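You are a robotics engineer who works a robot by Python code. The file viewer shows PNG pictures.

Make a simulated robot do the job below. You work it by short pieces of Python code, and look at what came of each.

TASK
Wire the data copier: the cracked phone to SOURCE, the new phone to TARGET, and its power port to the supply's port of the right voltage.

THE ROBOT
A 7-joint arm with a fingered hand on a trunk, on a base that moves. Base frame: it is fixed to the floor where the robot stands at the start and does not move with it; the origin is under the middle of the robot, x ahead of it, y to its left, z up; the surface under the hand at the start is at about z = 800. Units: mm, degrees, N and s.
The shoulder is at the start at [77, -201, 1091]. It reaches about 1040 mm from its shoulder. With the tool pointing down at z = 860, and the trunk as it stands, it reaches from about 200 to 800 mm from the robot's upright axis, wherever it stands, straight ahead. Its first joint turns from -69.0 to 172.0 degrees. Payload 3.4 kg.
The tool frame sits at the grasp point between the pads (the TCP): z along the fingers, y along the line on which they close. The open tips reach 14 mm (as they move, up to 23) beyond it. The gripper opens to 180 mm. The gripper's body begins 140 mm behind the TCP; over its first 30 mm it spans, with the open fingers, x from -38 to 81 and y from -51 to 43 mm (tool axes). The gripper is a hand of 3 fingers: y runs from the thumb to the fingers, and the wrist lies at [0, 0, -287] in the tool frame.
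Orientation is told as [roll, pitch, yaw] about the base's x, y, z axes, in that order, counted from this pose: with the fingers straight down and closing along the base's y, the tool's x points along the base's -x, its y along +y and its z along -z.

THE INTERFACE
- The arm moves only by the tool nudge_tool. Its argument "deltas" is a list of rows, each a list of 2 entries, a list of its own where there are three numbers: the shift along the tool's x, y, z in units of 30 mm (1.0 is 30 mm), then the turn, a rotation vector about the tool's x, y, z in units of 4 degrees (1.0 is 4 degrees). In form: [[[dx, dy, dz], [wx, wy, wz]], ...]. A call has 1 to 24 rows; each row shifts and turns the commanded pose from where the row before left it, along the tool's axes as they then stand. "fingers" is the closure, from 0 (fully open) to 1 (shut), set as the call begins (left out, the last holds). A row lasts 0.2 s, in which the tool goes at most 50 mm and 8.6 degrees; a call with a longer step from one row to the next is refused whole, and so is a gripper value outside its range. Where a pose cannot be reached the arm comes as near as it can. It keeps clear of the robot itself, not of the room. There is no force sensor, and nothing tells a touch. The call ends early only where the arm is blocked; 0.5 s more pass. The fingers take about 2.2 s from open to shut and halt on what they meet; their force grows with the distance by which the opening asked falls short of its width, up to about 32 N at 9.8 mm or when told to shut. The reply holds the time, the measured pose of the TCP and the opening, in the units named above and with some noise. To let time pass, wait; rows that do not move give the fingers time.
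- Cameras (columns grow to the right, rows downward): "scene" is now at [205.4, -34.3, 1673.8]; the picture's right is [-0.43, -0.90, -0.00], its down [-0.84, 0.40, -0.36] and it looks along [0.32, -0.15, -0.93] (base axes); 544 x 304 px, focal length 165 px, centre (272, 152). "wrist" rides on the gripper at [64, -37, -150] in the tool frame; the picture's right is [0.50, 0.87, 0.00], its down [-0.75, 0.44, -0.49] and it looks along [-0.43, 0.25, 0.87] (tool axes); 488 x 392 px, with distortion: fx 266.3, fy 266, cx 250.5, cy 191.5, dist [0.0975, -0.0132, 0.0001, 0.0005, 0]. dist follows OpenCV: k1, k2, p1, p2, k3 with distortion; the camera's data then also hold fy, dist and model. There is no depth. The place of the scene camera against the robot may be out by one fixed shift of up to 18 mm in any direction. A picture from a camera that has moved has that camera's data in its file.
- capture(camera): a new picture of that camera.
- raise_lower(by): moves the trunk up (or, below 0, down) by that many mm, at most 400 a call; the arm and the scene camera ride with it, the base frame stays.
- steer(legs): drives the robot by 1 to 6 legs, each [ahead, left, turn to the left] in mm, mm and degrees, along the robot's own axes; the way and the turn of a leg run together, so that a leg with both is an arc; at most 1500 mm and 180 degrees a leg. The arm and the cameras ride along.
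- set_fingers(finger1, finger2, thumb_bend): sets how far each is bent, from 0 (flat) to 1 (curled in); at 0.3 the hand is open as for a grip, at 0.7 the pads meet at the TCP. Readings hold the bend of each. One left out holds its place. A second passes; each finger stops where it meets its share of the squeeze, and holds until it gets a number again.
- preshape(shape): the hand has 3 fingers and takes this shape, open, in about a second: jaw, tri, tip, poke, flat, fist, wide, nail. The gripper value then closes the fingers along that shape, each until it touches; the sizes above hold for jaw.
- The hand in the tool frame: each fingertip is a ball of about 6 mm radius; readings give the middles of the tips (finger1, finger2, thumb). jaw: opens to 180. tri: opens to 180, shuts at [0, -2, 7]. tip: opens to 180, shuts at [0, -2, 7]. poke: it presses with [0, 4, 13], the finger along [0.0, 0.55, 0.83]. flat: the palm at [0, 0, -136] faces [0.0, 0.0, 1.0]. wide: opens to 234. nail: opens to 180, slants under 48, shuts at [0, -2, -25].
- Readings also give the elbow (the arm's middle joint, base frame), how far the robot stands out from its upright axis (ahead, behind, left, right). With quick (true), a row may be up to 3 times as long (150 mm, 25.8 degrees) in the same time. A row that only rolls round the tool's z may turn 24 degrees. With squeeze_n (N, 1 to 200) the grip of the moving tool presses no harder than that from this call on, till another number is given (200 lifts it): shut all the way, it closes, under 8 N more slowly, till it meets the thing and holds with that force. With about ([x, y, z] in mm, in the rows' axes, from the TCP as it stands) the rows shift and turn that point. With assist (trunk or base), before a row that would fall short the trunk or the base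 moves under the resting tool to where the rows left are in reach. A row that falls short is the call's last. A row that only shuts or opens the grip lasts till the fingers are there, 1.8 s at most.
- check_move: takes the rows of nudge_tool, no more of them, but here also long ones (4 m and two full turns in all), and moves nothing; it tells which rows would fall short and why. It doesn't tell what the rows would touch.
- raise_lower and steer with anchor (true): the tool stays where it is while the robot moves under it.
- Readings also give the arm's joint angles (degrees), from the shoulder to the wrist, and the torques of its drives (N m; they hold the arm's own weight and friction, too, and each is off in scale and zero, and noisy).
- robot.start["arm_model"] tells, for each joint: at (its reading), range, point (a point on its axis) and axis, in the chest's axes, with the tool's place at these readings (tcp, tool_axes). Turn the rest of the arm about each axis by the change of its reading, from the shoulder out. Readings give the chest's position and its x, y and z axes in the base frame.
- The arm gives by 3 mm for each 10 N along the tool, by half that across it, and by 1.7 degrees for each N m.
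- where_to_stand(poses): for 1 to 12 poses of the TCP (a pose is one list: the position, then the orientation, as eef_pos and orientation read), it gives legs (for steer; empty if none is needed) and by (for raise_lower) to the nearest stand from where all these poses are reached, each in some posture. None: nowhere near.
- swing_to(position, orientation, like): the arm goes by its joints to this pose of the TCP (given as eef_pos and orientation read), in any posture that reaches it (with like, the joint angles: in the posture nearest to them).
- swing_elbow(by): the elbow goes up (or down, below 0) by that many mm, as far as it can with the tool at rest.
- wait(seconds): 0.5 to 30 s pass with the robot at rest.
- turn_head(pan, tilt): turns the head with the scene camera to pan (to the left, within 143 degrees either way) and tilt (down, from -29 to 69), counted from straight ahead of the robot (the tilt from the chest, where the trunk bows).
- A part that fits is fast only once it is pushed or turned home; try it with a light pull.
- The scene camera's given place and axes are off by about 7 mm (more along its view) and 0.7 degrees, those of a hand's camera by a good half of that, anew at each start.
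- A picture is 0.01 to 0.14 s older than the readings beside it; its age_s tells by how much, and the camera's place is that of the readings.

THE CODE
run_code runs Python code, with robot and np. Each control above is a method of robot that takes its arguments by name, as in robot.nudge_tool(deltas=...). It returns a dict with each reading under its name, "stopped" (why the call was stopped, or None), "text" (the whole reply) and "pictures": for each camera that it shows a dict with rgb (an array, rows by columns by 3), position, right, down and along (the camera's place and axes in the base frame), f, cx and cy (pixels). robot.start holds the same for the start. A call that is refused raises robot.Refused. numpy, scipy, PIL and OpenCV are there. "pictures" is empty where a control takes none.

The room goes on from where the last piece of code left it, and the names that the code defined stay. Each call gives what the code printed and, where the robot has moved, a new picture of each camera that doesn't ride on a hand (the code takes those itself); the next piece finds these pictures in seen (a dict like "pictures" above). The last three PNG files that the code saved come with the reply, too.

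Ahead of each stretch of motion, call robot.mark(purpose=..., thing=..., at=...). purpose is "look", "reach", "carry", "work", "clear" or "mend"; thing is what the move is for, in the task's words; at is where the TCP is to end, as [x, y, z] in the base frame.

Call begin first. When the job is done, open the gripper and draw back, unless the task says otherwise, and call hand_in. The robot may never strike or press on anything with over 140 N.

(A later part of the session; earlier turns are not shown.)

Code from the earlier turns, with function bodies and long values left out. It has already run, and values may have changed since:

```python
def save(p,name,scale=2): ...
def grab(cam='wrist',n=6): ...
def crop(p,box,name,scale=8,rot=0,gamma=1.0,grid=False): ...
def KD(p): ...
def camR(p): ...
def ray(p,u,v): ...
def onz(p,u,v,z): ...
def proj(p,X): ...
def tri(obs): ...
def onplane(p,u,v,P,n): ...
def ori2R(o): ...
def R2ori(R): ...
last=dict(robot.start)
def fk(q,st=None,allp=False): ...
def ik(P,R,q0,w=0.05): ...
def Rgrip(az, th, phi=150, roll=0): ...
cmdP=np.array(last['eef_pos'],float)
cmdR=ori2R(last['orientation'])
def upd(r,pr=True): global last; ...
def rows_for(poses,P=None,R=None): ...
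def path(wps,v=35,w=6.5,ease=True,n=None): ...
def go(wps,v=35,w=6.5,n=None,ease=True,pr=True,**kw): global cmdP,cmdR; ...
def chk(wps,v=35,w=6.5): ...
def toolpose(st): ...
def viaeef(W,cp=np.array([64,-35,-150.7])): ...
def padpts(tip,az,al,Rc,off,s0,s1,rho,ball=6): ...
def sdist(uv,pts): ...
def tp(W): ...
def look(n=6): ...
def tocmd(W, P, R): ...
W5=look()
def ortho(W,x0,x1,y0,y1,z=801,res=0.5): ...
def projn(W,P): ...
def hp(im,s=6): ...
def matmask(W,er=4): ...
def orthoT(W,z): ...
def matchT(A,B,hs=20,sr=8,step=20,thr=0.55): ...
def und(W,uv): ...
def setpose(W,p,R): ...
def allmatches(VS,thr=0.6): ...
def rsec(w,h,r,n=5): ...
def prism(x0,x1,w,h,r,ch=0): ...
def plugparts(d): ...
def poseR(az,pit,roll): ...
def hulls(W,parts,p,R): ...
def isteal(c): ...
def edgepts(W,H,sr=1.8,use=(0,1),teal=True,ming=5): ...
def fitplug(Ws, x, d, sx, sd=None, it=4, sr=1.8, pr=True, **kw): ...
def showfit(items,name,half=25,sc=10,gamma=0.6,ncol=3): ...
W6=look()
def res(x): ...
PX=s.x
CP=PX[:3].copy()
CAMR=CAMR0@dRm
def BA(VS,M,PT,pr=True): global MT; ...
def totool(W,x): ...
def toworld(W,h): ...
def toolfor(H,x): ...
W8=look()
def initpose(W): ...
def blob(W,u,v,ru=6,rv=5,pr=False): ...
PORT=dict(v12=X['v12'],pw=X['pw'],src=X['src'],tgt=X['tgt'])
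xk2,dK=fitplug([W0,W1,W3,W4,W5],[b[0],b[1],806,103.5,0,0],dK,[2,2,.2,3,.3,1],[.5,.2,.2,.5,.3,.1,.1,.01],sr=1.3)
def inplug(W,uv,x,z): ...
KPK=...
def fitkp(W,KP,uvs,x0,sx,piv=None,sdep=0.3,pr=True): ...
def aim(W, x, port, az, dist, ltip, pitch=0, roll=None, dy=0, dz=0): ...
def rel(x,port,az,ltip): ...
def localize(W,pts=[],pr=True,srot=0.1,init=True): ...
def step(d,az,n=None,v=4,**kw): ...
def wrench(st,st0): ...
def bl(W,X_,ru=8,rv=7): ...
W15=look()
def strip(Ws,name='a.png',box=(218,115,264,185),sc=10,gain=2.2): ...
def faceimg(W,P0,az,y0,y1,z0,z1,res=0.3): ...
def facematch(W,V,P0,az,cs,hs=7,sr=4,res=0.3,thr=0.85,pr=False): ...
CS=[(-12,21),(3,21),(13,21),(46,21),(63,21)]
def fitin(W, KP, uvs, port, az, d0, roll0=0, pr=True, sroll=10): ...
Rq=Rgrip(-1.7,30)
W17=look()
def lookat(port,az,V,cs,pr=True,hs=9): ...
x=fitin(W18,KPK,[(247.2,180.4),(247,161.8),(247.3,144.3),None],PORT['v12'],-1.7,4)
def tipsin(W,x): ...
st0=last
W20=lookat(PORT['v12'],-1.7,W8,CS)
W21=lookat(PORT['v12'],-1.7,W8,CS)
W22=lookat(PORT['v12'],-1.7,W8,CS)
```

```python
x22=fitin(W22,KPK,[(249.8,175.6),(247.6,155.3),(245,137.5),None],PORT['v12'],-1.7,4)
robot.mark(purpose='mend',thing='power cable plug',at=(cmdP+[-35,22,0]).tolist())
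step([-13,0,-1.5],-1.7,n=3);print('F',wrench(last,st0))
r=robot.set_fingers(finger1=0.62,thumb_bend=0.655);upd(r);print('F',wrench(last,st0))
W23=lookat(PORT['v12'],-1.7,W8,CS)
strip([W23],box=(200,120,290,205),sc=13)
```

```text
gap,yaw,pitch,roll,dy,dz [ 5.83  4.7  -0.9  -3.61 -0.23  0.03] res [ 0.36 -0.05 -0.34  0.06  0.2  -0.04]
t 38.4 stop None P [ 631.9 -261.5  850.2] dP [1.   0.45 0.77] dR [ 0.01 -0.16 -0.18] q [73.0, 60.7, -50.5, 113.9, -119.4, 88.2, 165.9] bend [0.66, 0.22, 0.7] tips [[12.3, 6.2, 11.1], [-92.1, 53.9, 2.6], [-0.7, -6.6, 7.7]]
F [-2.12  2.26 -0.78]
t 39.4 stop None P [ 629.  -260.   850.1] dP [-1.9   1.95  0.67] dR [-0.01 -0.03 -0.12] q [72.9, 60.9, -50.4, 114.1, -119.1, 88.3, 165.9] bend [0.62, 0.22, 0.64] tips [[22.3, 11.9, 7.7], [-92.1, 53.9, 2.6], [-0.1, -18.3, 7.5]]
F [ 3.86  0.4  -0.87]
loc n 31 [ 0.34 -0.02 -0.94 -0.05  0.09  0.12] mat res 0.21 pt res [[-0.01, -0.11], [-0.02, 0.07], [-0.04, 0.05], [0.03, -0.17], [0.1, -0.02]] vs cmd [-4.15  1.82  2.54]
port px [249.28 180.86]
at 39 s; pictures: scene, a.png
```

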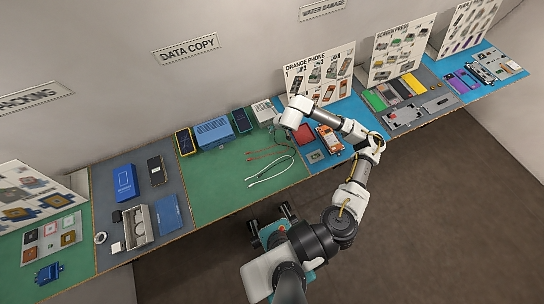

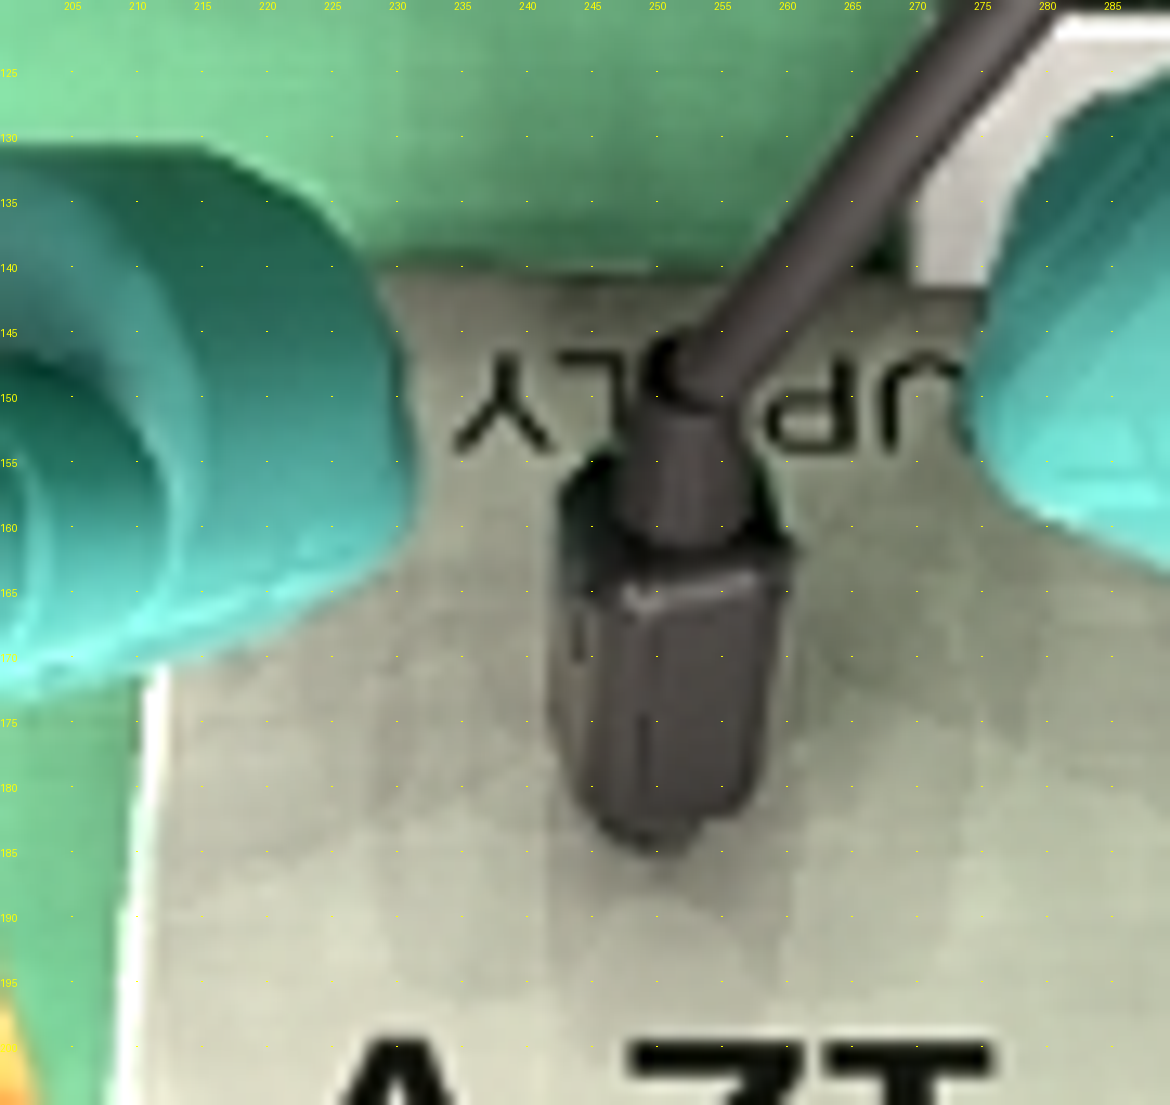

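```python
x23=fitin(W23,KPK,[(251.7,183),(252.5,165),(252.3,148),None],PORT['v12'],-1.7,4,roll0=-12)
def padfront(st,R,dirw,i=2):
    A,B=padpts(st['fingertips'][i],{2:270,0:30,1:150}[i],PX[9] if i==2 else PX[10],*PX[3:9]);s=(A@R.T)@dirw;w=np.exp((s-s.max())/0.4);c=(A*w[:,None]).sum(0)/w.sum()
    return c+R.T@dirw*(s.max()-(R@c)@dirw)
ax=poseR(-1.7,0,0);fr=padfront(last,Rq,ax[:,0]);print(fr)
tail=PORT['v12']+ax@[-5.3-31,0.5,0.3]
T1=tocmd(W23,tail-ax[:,0]*5-Rq@fr,Rq);print(T1[0]-cmdP)
go([(cmdP+ax@[-20,3,6],Rq if False else cmdR),(T1[0]+ax@[-4,-5,6],T1[1]),T1],v=10)
st0=last
W24=lookat(PORT['v12'],-1.7,W8,CS)
P,R=tp(W24);print('pad front rel tail',ax.T@(P+R@fr-tail))
strip([W24],box=(170,120,280,215),sc=12)
```

```text
gap,yaw,pitch,roll,dy,dz [  5.32  -2.16  -1.27 -11.48   0.28   0.03] res [-0.44  0.    0.36 -0.2  -0.2   0.16]
[ -9.06 -20.07  11.69]
[-19.76  24.04   0.11]
t 41.3 stop None P [ 608.6 -237.6  850.7] dP [-2.54  0.31  1.15] dR [ 0.05 -0.29 -0.23] q [74.0, 59.6, -51.9, 118.2, -119.6, 90.7, 170.7] bend [0.62, 0.22, 0.64] tips [[21.3, 11.9, 7.6], [-92.1, 53.9, 2.6], [-0.1, -18.3, 7.5]]
loc n 97 [ 0.32 -0.08 -0.07  0.09  0.03  0.06] mat res 0.16 pt res [[0.0, -0.17], [0.09, -0.02], [-0.1, 0.08], [-0.01, -0.15], [0.06, -0.01]] vs cmd [-4.28  1.19  3.52]
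port px [219.85 194.25]
pad front rel tail [-5.22 -0.68  1.02]
at 41 s; pictures: scene, a.png
```

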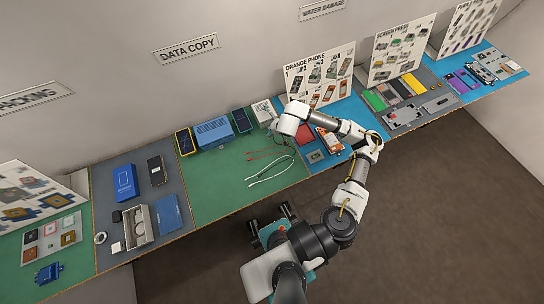

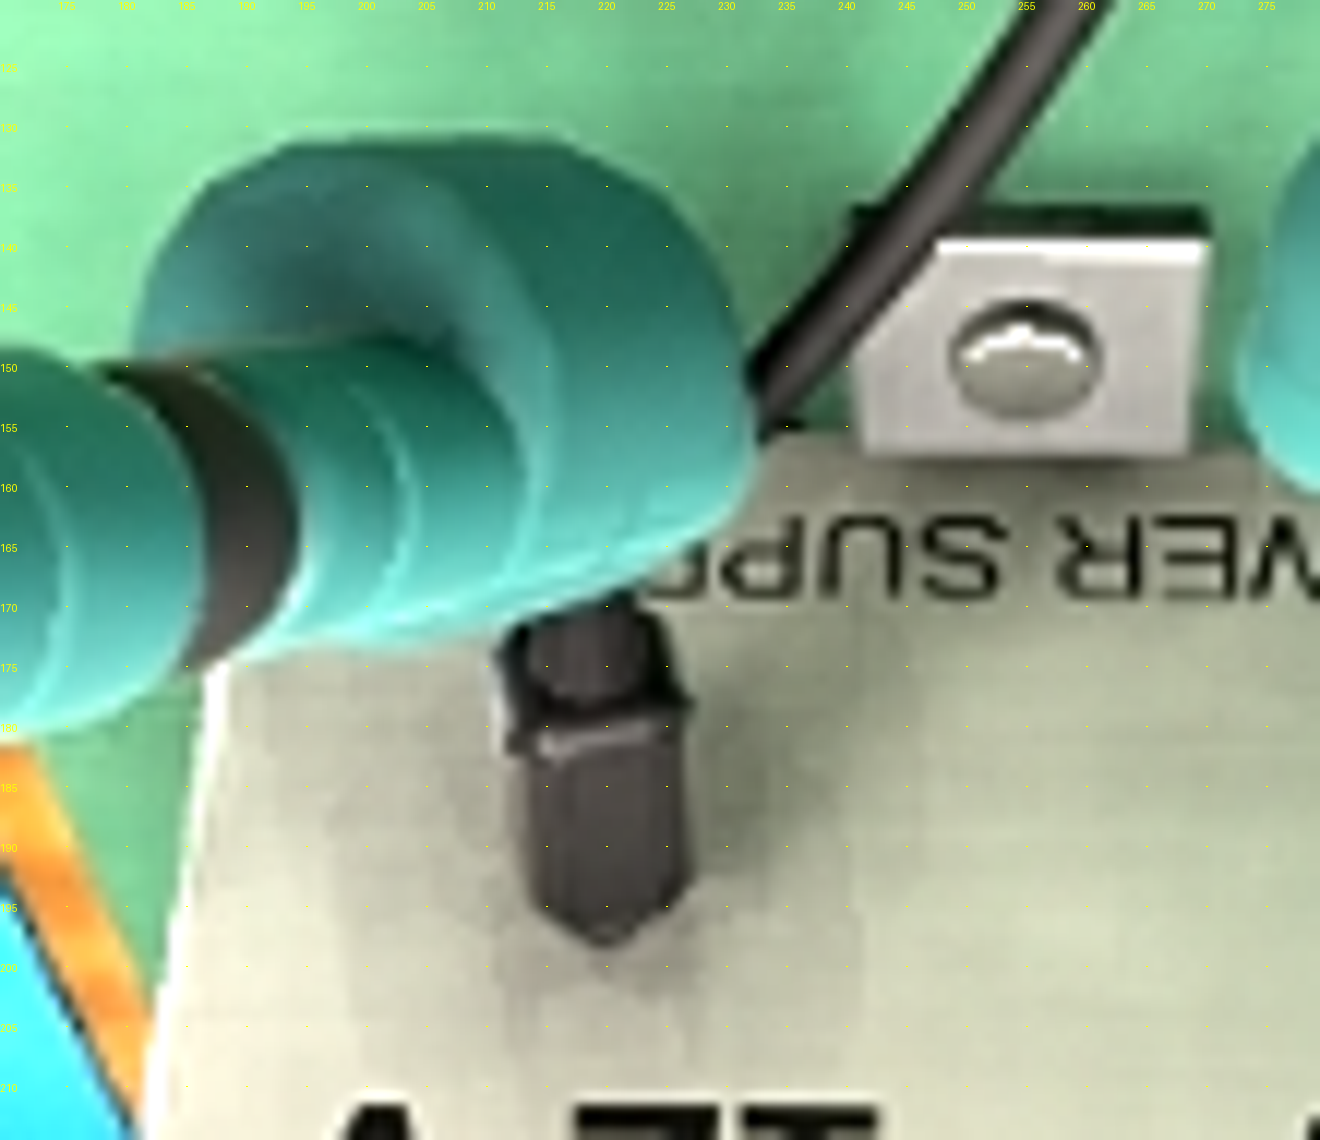

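```python
robot.mark(purpose='work',thing='power cable plug into the supply 12 V port',at=(cmdP+ax@[18,0,0]).tolist())
step([11,0.8,-0.6],-1.7,n=4);print('F',wrench(last,st0))
W25=lookat(PORT['v12'],-1.7,W8,CS)
P,R=tp(W25);print('pad front rel tail',ax.T@(P+R@padfront(last,Rq,ax[:,0])-tail))
strip([W24,W25],box=(190,140,250,210),sc=13)
```

```text
t 42.5 stop None P [ 617.4 -234.6  848.8] dP [-4.76  2.84 -0.15] dR [ 0.01  0.6  -0.09] q [74.4, 58.3, -52.1, 115.9, -119.6, 91.0, 169.3] bend [0.62, 0.22, 0.64] tips [[21.3, 11.9, 7.6], [-92.1, 53.9, 2.6], [-0.7, -20.6, 7.1]]
F [ 5.74 -0.85  2.36]
loc n 77 [ 0.36 -0.21  0.06  0.14  0.05  0.08] mat res 0.19 pt res [[-0.02, -0.17], [0.06, 0.0], [-0.02, 0.0], [-0.02, -0.03], [0.04, 0.0]] vs cmd [-7.    2.36  2.54]
port px [215.8  191.06]
pad front rel tail [ 2.23 -1.07 -0.53]
at 43 s; pictures: scene, a.png
```

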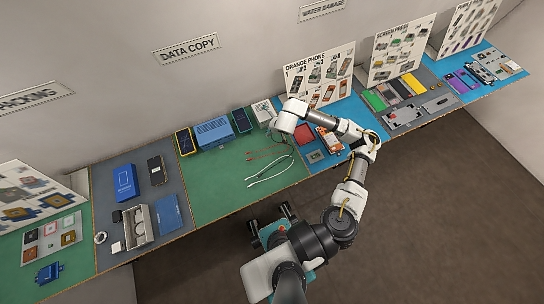

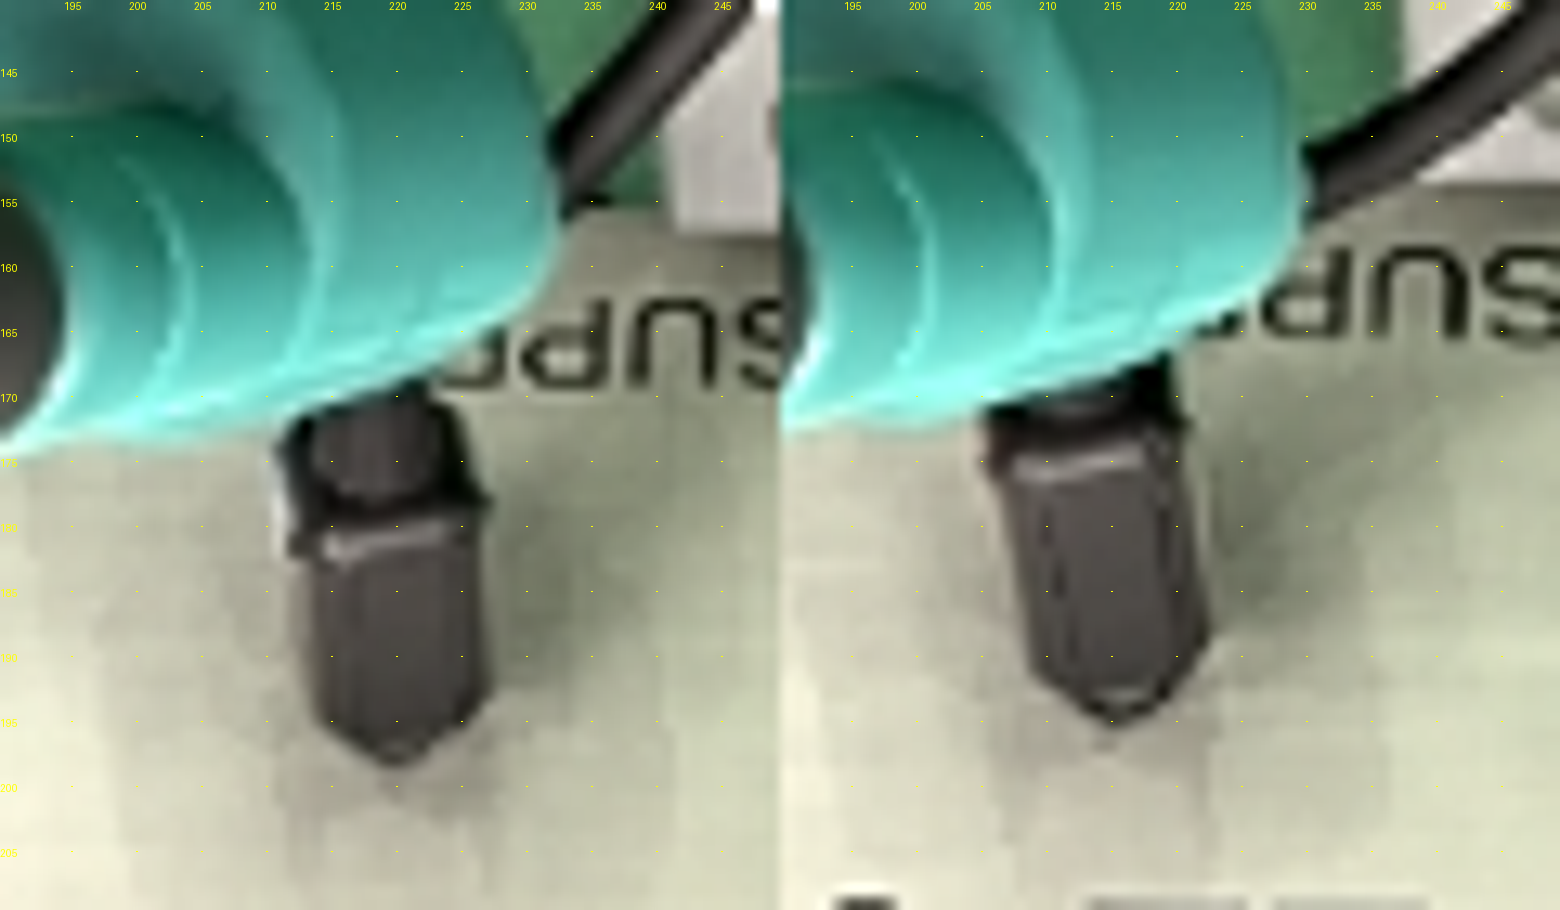

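```python
fitin(W25,KPK,[(214.8,192.5),(212.5,175.2),None,None],PORT['v12'],-1.7,5,roll0=-9,sroll=3)
step([7,2.3,1.6],-1.7,n=4);print('F',wrench(last,st0))
W26=lookat(PORT['v12'],-1.7,W8,CS)
P,R=tp(W26);print('pad front rel tail',ax.T@(P+R@padfront(last,Rq,ax[:,0])-tail))
strip([W25,W26],box=(185,140,245,210),sc=13)
```

```text
gap,yaw,pitch,roll,dy,dz [ 6.33 -1.69 -0.19 -6.32 -0.23  0.05] res [ 0.3  -0.04 -0.06  0.01]
t 44.0 stop None P [ 621.4 -233.7  850.1] dP [-7.82  1.65 -0.45] dR [-0.08  0.78 -0.17] q [74.7, 57.3, -52.2, 114.8, -119.8, 91.6, 169.1] bend [0.62, 0.22, 0.65] tips [[21.3, 11.9, 7.6], [-92.1, 53.9, 2.6], [-0.4, -17.0, 6.9]]
F [12.88  0.2   2.55]
loc n 70 [ 0.19 -0.24 -0.05  0.07  0.05  0.08] mat res 0.2 pt res [[-0.01, -0.28], [0.02, 0.02], [-0.01, 0.06], [-0.04, -0.06], [0.01, -0.02]] vs cmd [-9.89  1.5   1.75]
port px [213.54 187.37]
pad front rel tail [7.51 3.54 1.18]
at 44 s; pictures: scene, a.png
```

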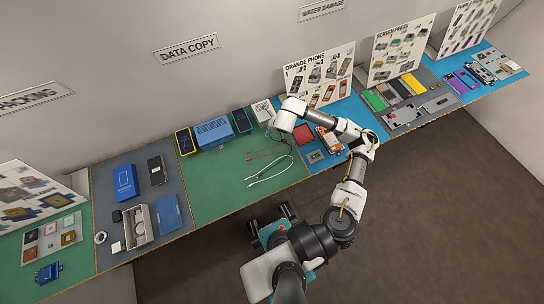

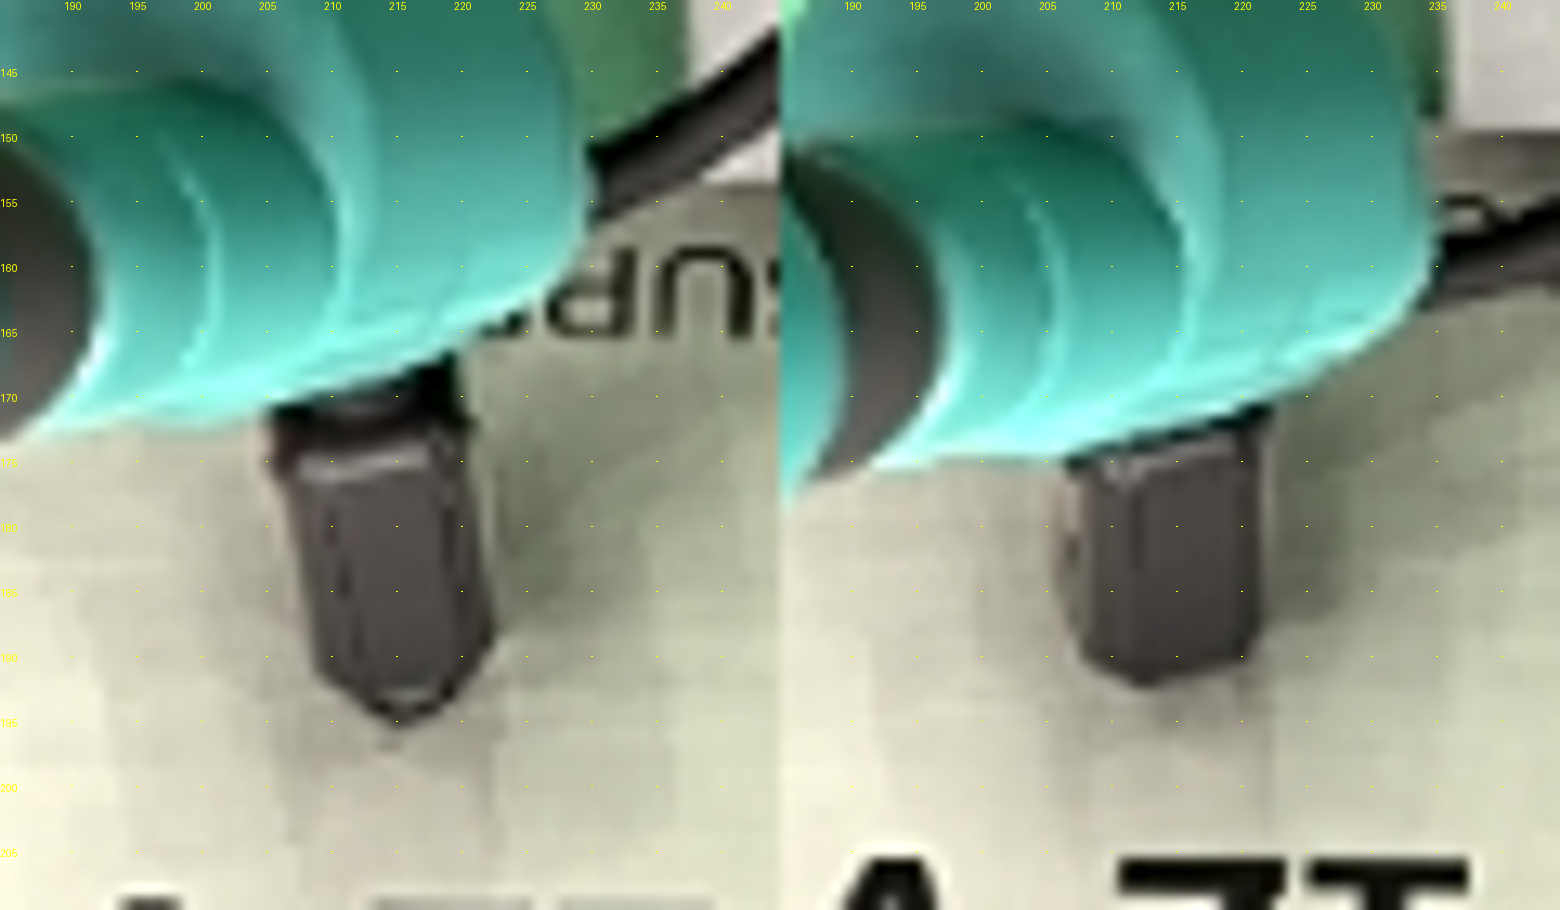

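```python
fitin(W26,KPK,[(215.2,191.5),(215.3,174.6),None,None],PORT['v12'],-1.7,3,roll0=-14,sroll=3)
step([4.5,-1.8,0],-1.7,n=3);print('F',wrench(last,st0))
W27=lookat(PORT['v12'],-1.7,W8,CS)
P,R=tp(W27);print('pad front rel tail',ax.T@(P+R@padfront(last,Rq,ax[:,0])-tail))
strip([W26,W27],box=(185,140,245,210),sc=13)
```

```text
gap,yaw,pitch,roll,dy,dz [  2.35  -6.76  -0.93 -15.78   0.16  -0.01] res [-0.15  0.   -0.   -0.  ]
t 45.3 stop None P [ 623.  -236.5  850.4] dP [-10.67   0.78  -0.15] dR [ 0.    1.21 -0.46] q [74.9, 57.1, -52.2, 113.9, -119.6, 91.8, 168.6] bend [0.62, 0.22, 0.65] tips [[21.3, 11.9, 7.6], [-92.1, 53.9, 2.6], [-0.2, -15.5, 6.0]]
F [19.88  0.97  3.87]
loc n 53 [-0.15 -0.06 -0.04 -0.04  0.    0.02] mat res 0.19 pt res [[-0.17, -0.19], [0.04, 0.04], [-0.06, 0.1], [0.05, -0.03], [0.14, 0.02]] vs cmd [-9.41  0.96  1.64]
port px [216.05 183.85]
pad front rel tail [12.53  2.62  2.11]
at 45 s; pictures: scene, a.png
```

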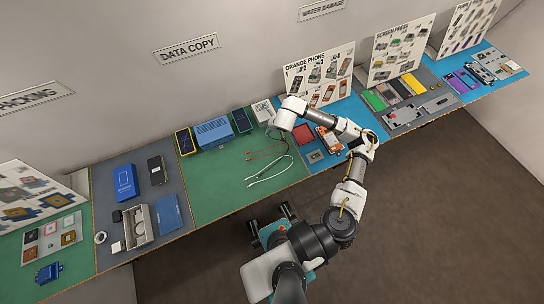

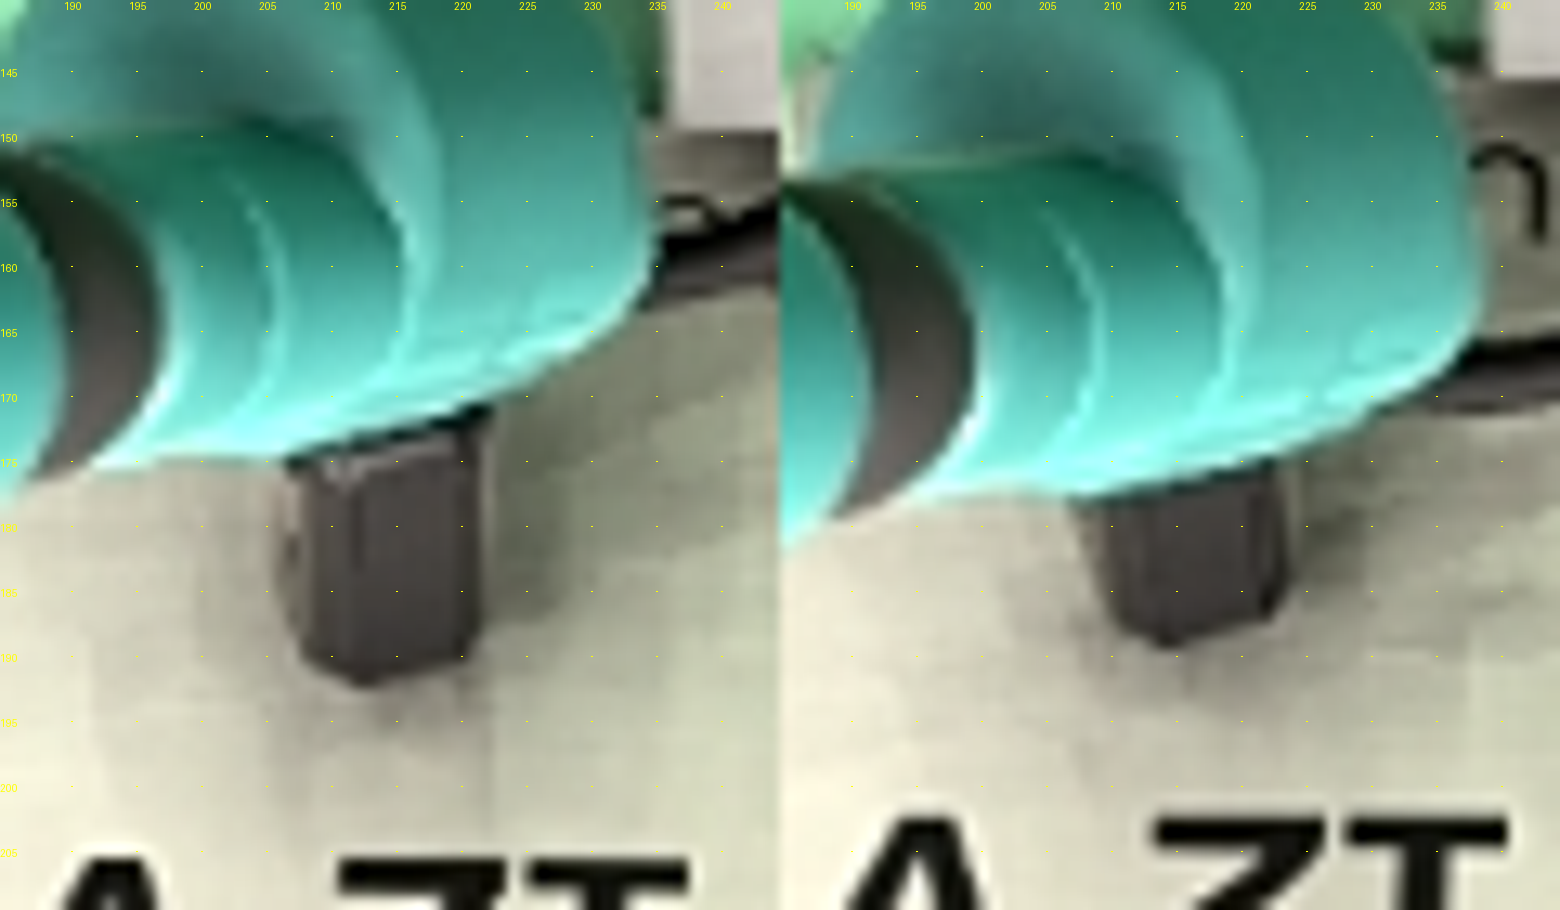

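```python
step([3,-1.5,-0.8],-1.7,n=2);print('F',wrench(last,st0))
W28=lookat(PORT['v12'],-1.7,W8,CS)
robot.mark(purpose='clear',thing='power cable plug',at=(cmdP+ax@[-32,0,25]).tolist())
go([(cmdP+ax@[-22,0,2],cmdR),(cmdP+ax@[-34,0,25],cmdR)],v=12)
W29=lookat(PORT['v12'],-1.7,W8,CS)
strip([W27,W28],box=(185,140,245,210),sc=13)
strip([W29],'b.png',box=(180,125,270,200),sc=14)
```

```text
t 46.5 stop None P [ 627.6 -234.9  851.1] dP [-9.02  3.97  1.35] dR [-0.04  1.   -0.61] q [74.8, 56.9, -52.1, 113.4, -119.8, 91.3, 168.2] bend [0.62, 0.22, 0.63] tips [[21.3, 11.9, 7.6], [-92.1, 53.9, 2.6], [0.1, -17.8, 4.0]]
F [14.51 -1.64  2.05]
loc n 45 [ 0.24  0.06 -0.57  0.01  0.03  0.11] mat res 0.21 pt res [[-0.09, -0.14], [0.06, 0.03], [-0.05, 0.05], [0.01, -0.46], [0.2, -0.03]] vs cmd [-3.53  4.18  1.88]
port px [211.54 176.99]
t 49.4 stop None P [ 599.4 -237.3  877. ] dP [-3.24  0.56  2.25] dR [-0.09  0.3   0.05] q [75.7, 59.5, -49.9, 119.0, -117.1, 94.2, 170.3] bend [0.62, 0.22, 0.66] tips [[21.3, 11.9, 7.6], [-92.1, 53.9, 2.6], [0.5, -21.0, 9.9]]
loc n 130 [-0.11  0.16  0.16 -0.02 -0.04 -0.05] mat res 0.16 pt res [[-0.06, -0.08], [0.05, 0.1], [0.0, 0.13], [0.01, -0.05], [0.04, 0.05]] vs cmd [-4.58  0.98  1.91]
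port px [222.67 175.61]
at 49 s; pictures: scene, a.png, b.png
```

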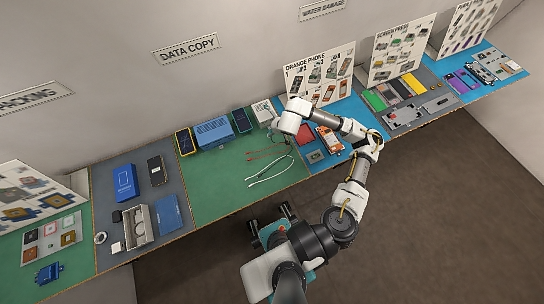

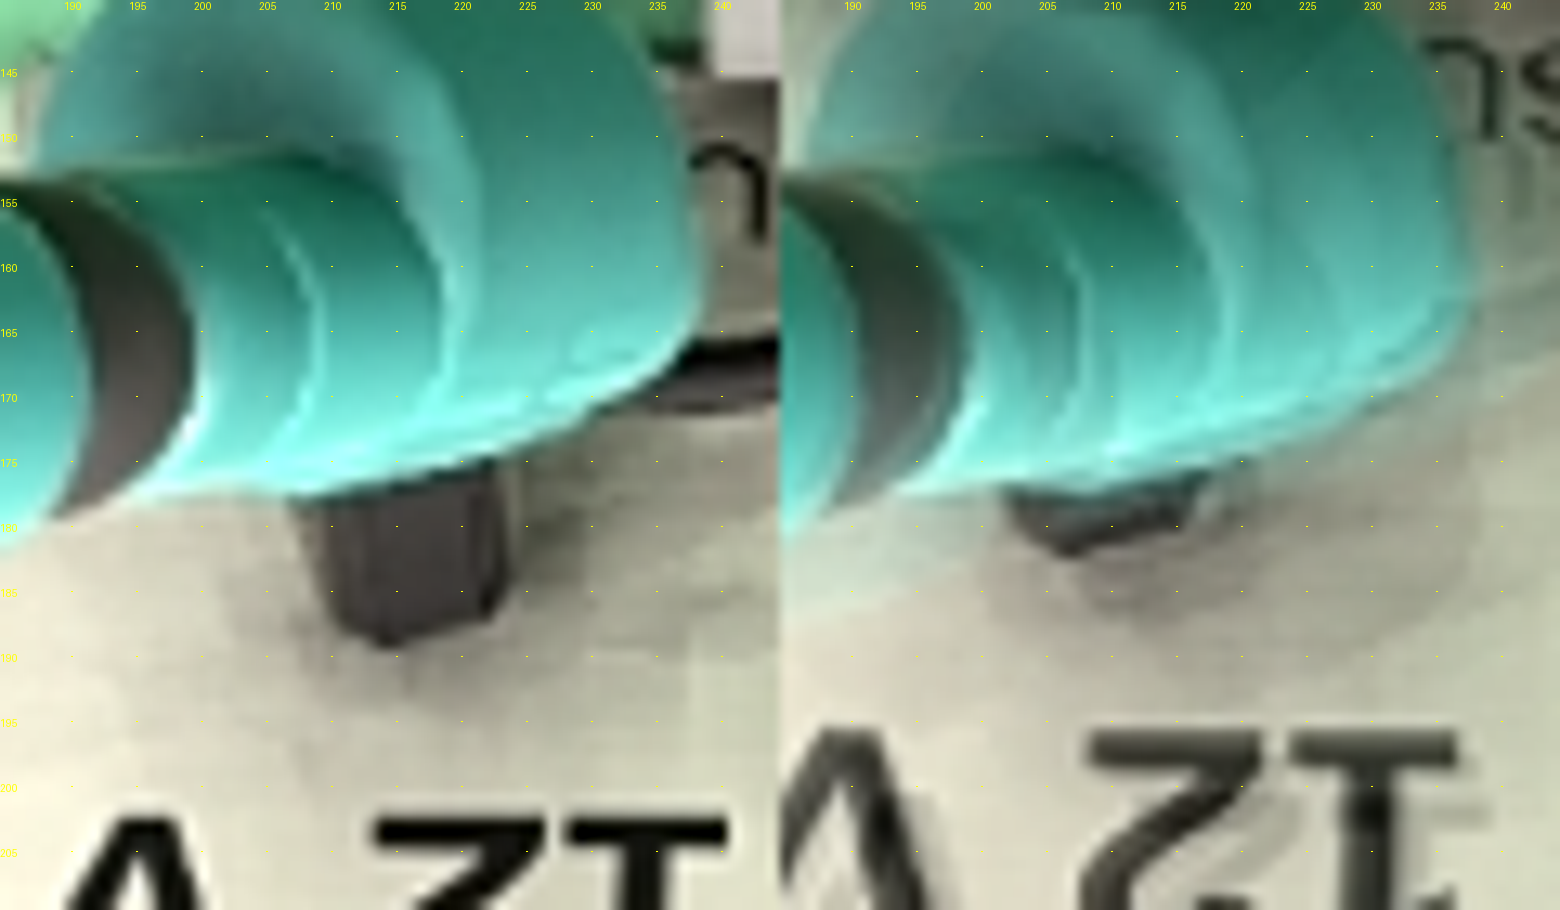

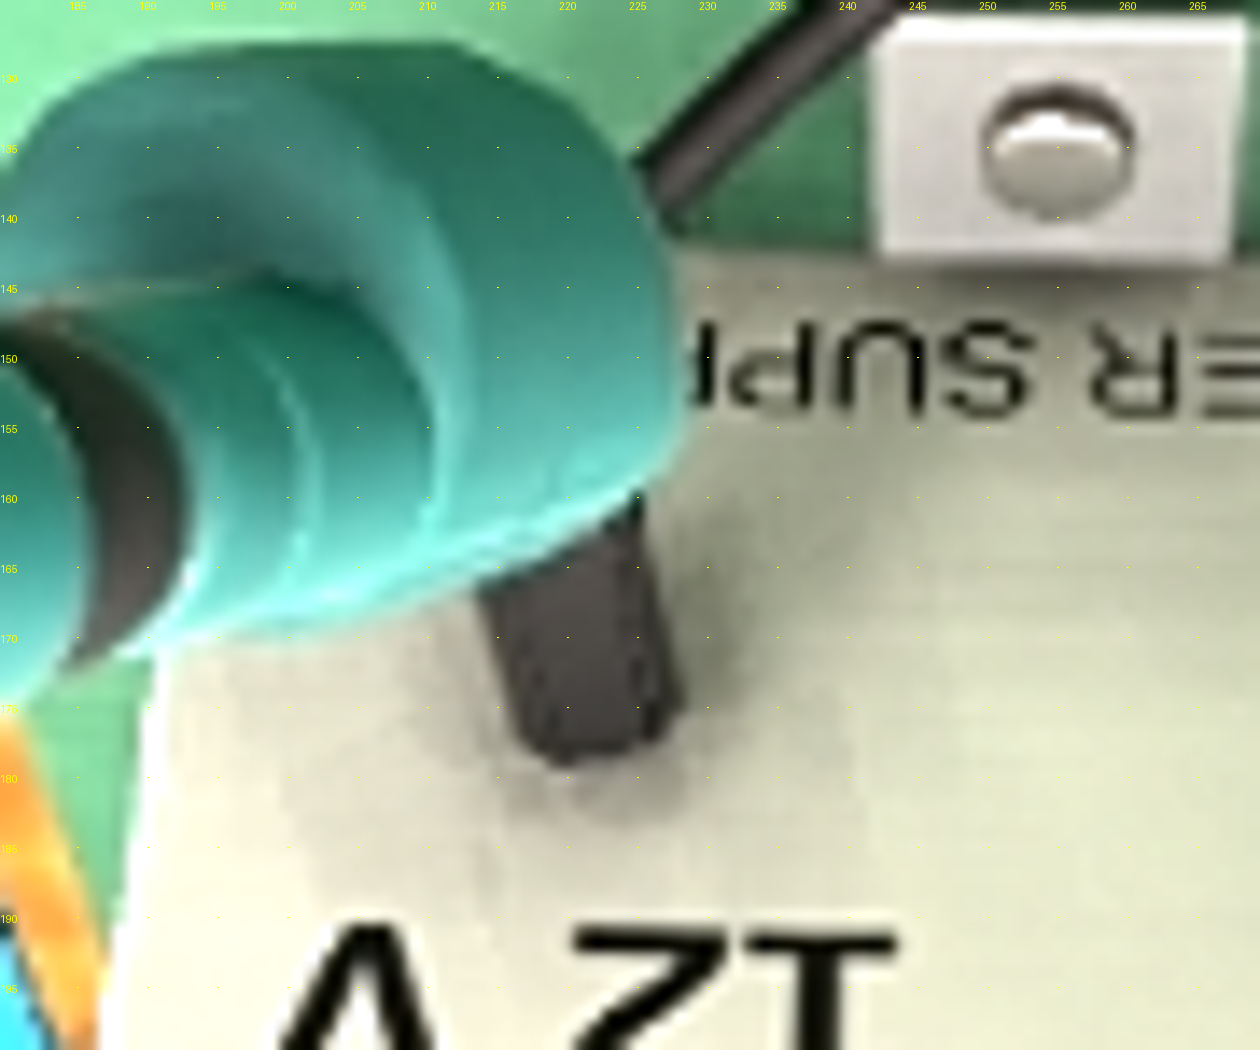

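```python
S1=grab('scene',6);crop(S1,(215,90,325,200),'a.png',11,grid=True)
def camat(P,R):
    q=dict(W29);q['position']=P+R@CP;q['right'],q['down'],q['along']=(R@CAMR).T;return q
Rl=Rgrip(40,20);Pl=np.array([605,-275,895.])
print(projn(camat(Pl,Rl),[PORT['v12'],PORT['v12']-ax[:,0]*30]),camat(Pl,Rl)['position'],[ (Pl+Rl@np.array(t)).round() for t in last['fingertips']])
print(ik(Pl,Rl,np.array(last['joint angles'])), Pl+Rl@[0,0,-287])
```

```text
[[226.91 165.94]
 [250.24 145.7 ]] [ 516.41 -347.59 1006.68] [array([ 585., -265.,  884.]), array([ 682., -209.,  929.]), array([ 611., -293.,  882.])]
(array([ 74.4 ,  61.98, -44.58,  98.82, -96.01,  93.44, 110.88]), np.float64(0.07841522037295795)) [ 529.81 -338.1  1164.69]
at 49 s; pictures: a.png
```

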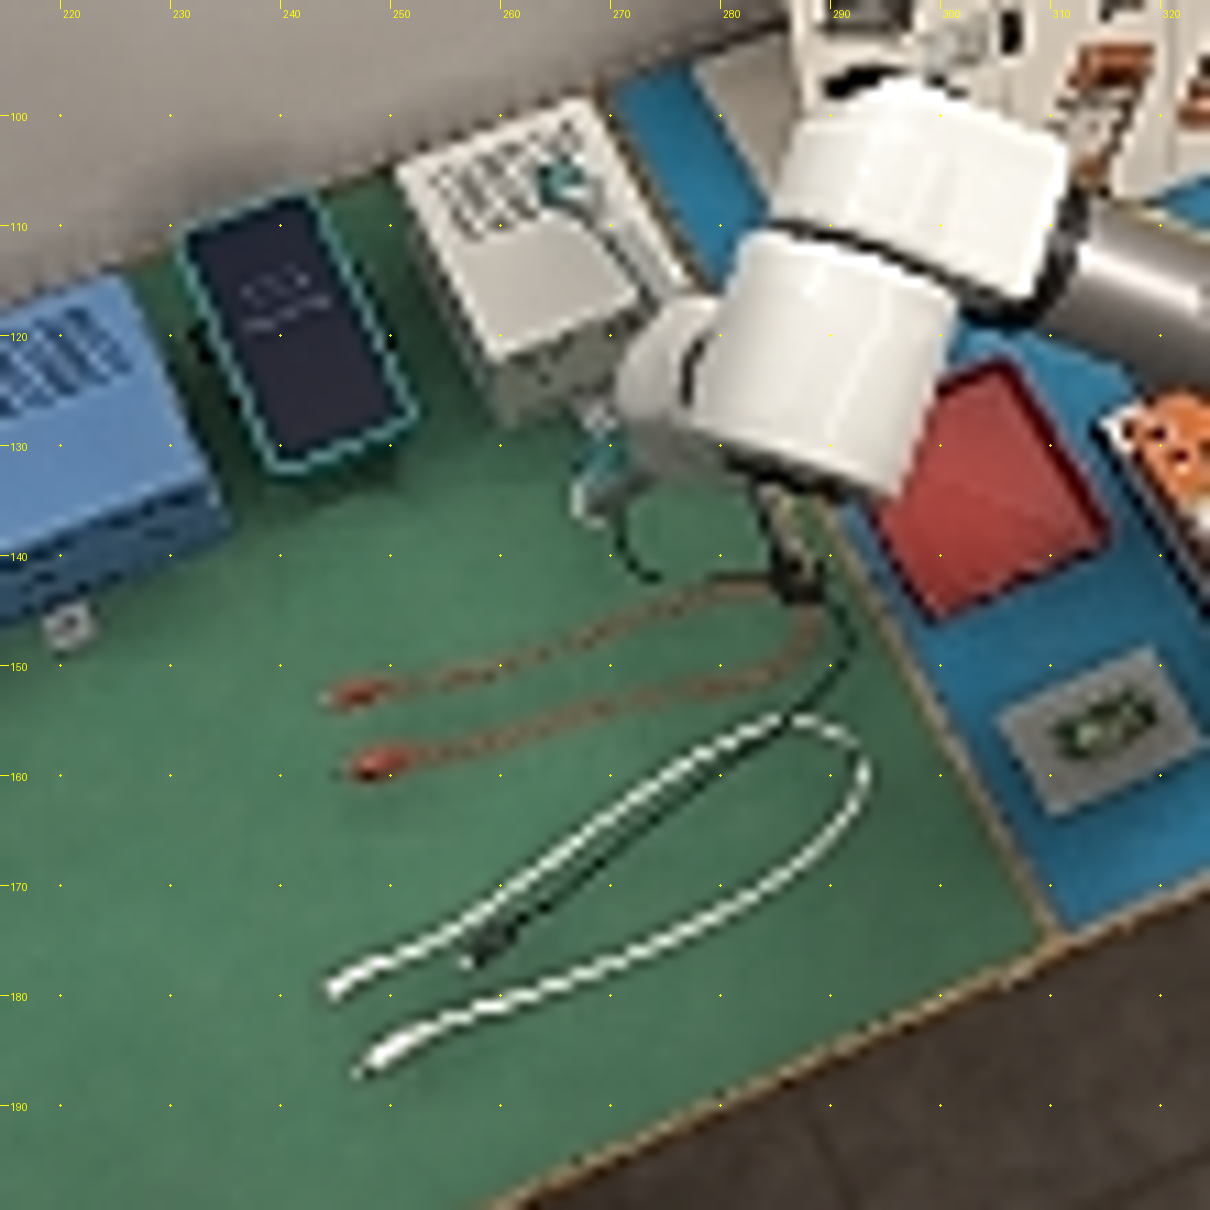

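```python
for az,th,Pl in [(45,20,(585,-275,865)),(55,20,(590,-272,862)),(60,15,(595,-268,862)),(50,15,(595,-268,862))]:
    Rl=Rgrip(az,th);Pl=np.array(Pl,float);c=camat(Pl,Rl)
    print(az,th,projn(c,[PORT['v12'],PORT['v12']-ax[:,0]*30]).round().tolist(),c['position']-PORT['v12'],[ (Pl+Rl@np.array(t)).round() for t in last['fingertips']])
```

```text
45 20 [[204.0, 202.0], [229.0, 186.0]] [-148.48  -95.19  136.11] [array([ 564., -267.,  854.]), array([ 656., -203.,  899.]), array([ 593., -293.,  852.])]
55 20 [[192.0, 195.0], [223.0, 181.0]] [-128.34 -105.2   133.11] [array([ 568., -267.,  851.]), array([ 648., -189.,  896.]), array([ 601., -288.,  849.])]
60 15 [[188.0, 191.0], [222.0, 177.0]] [-109.89  -97.86  142.66] [array([ 572., -266.,  851.]), array([ 646., -178.,  887.]), array([ 607., -284.,  850.])]
50 15 [[198.0, 198.0], [228.0, 180.0]] [-124.66  -87.24  142.66] [array([ 572., -262.,  851.]), array([ 661., -188.,  887.]), array([ 604., -286.,  850.])]
at 49 s; pictures: none, as the robot has not moved
```

```python
robot.mark(purpose='look',thing='power cable plug in the supply',at=[588,-272,865])
go([tocmd(W29,np.array([585,-274,866.]),Rgrip(55,20))])
W30=lookat(PORT['v12'],-1.7,W8,CS)
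u,v=projn(W30,PORT['v12'])[0].round().astype(int)
strip([W30],box=(u-25,v-35,u+55,v+30),sc=16)
```

```text
t 51.9 stop None P [ 587.1 -272.8  865.4] dP [-2.48  2.18  1.31] dR [-0.02  0.1  -0.11] q [73.9, 65.6, -49.7, 99.7, -90.0, 88.8, 95.2] bend [0.62, 0.22, 0.66] tips [[21.3, 11.9, 7.6], [-92.1, 53.9, 2.6], [0.5, -21.0, 9.9]]
loc n 318 [-0.44 -0.34  0.11 -0.03 -0.05  0.  ] mat res 0.07 pt res [[-0.13, -0.25], [-0.02, 0.01], [-0.02, -0.01], [0.08, -0.02], [0.18, 0.11]] vs cmd [-3.67  2.24  2.8 ]
port px [190.23 192.74]
at 52 s; pictures: scene, a.png
```

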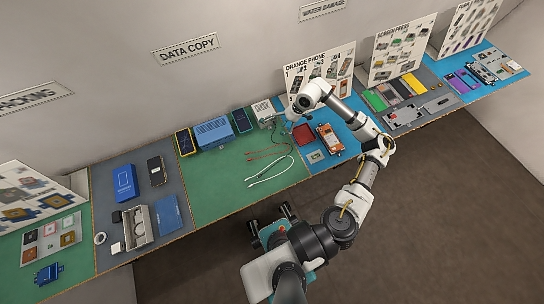

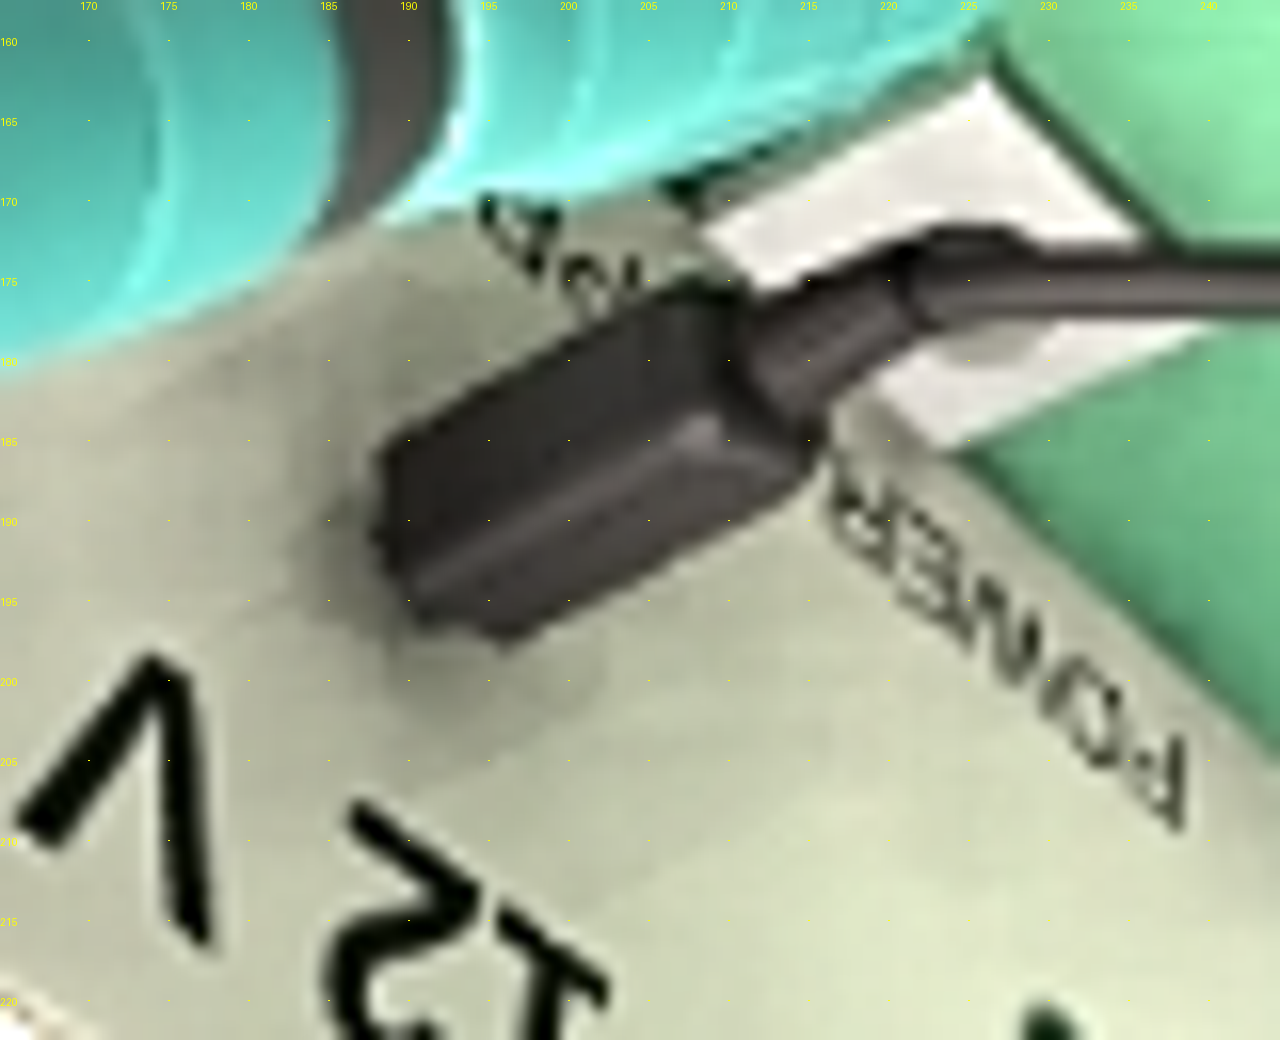

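```python
def seat(port,az,gap,yaw=0,pit=0,roll=0):
    R=poseR(az+yaw,pit,roll);return np.r_[port-R[:,0]*gap,az+yaw,pit,roll]
dKb=dK.copy();dKb[4]=0.7
xs,_=fitplug([W30,W29],seat(PORT['v12'],-1.7,2.5,0,3,-8),dKb,[2,1,1,4,4,10],use=(0,),sr=1.5,it=5)
print(ax.T@(xs[:3]-PORT['v12']))
showfit([(W30,xs,dKb),(W29,xs,dKb),(W30,seat(PORT['v12'],-1.7,0,0,0,-8),dKb)],'a.png',half=22,sc=12)
```

```text
pose [ 648.64 -260.14  841.15    2.25    0.55  -18.09] dims [20.27 10.05 10.    2.22  0.7   5.28  5.3   2.65] n [83, 53] rms 0.31
[-2.91 -0.38  0.58]
at 52 s; pictures: a.png
```

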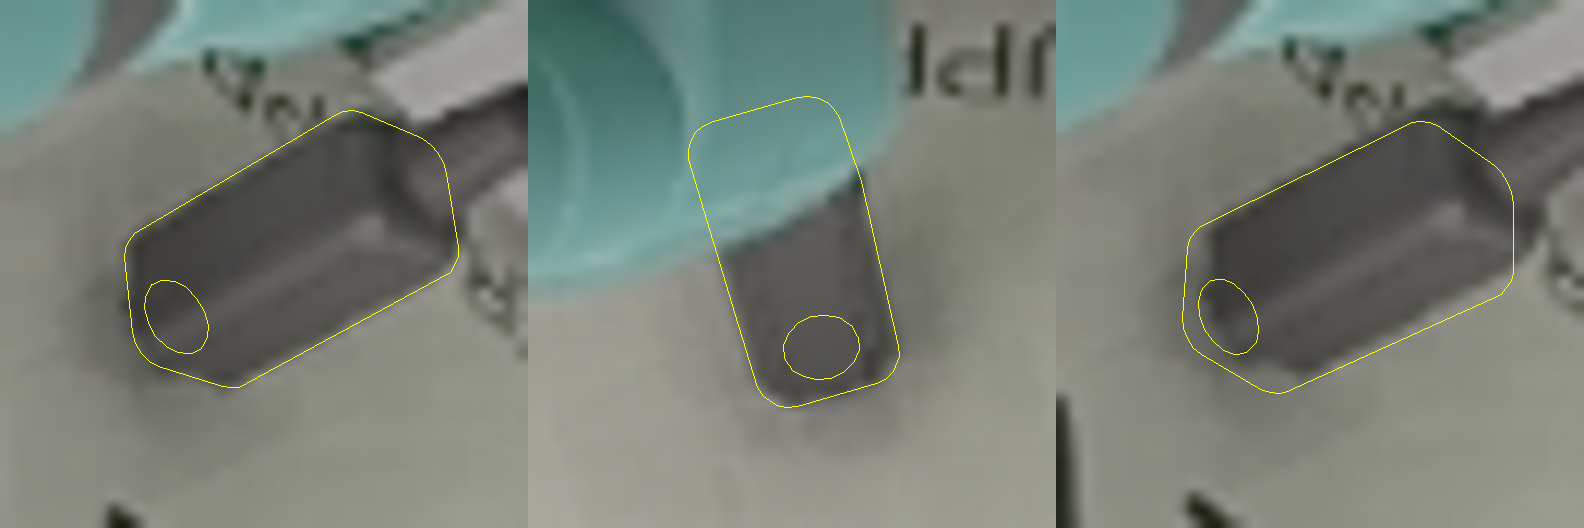

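```python
for nm,W in (('24',W24),('25',W25),('26',W26),('27',W27),('28',W28)):
    P,R=tp(W);t=np.array(W['st']['fingertips'][2]);A,B=padpts(t,270,PX[9],*PX[3:9]);Aw=(A@R.T+P-PORT['v12'])@ax
    print(nm,'ball rel port',ax.T@(P+R@t-PORT['v12']),'pad front',Aw[Aw[:,0].argmax()],'lowest',Aw[Aw[:,2].argmin()])
for nm,W in (('5',W5),('6',W6)):
    P,R=tp(W);print(nm,[ (P+R@np.array(W['st']['fingertips'][i])).round(1) for i in (0,2)])
P,R=tp(W15);print('15',[ax.T@(P+R@np.array(W15['st']['fingertips'][i])-PORT['v12']) for i in (0,2)])
crop(W28,(150,110,300,210),'a.png',9,grid=True,gamma=0.6)
crop(W17,(215,115,300,190),'b.png',14,grid=True,gamma=0.5)
```

```text
24 ball rel port [-49.54   5.88   1.5 ] pad front [-41.52   0.43   1.26] lowest [-52.97   0.67 -10.6 ]
25 ball rel port [-42.12   5.44   0.05] pad front [-34.07   0.03  -0.29] lowest [-45.69   0.2  -11.99]
26 ball rel port [-36.82  10.08   1.79] pad front [-28.79   4.64   1.42] lowest [-39.93   4.09 -10.24]
27 ball rel port [-31.79   9.17   2.74] pad front [-23.76   3.72   2.35] lowest [-34.92   3.19  -9.3 ]
28 ball rel port [-25.02   9.2    3.17] pad front [-16.96   3.81   2.85] lowest [-28.51   3.98  -8.91]
5 [array([427.7, -66.9, 810.4]), array([461.2, -58. , 811.7])]
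6 [array([441.6, -58.7, 810.1]), array([459.3, -54.9, 810.7])]
15 [array([-8.46,  9.6 , 14.31]), array([-12.57,  -7.68,   5.61])]
at 52 s; pictures: a.png, b.png
```

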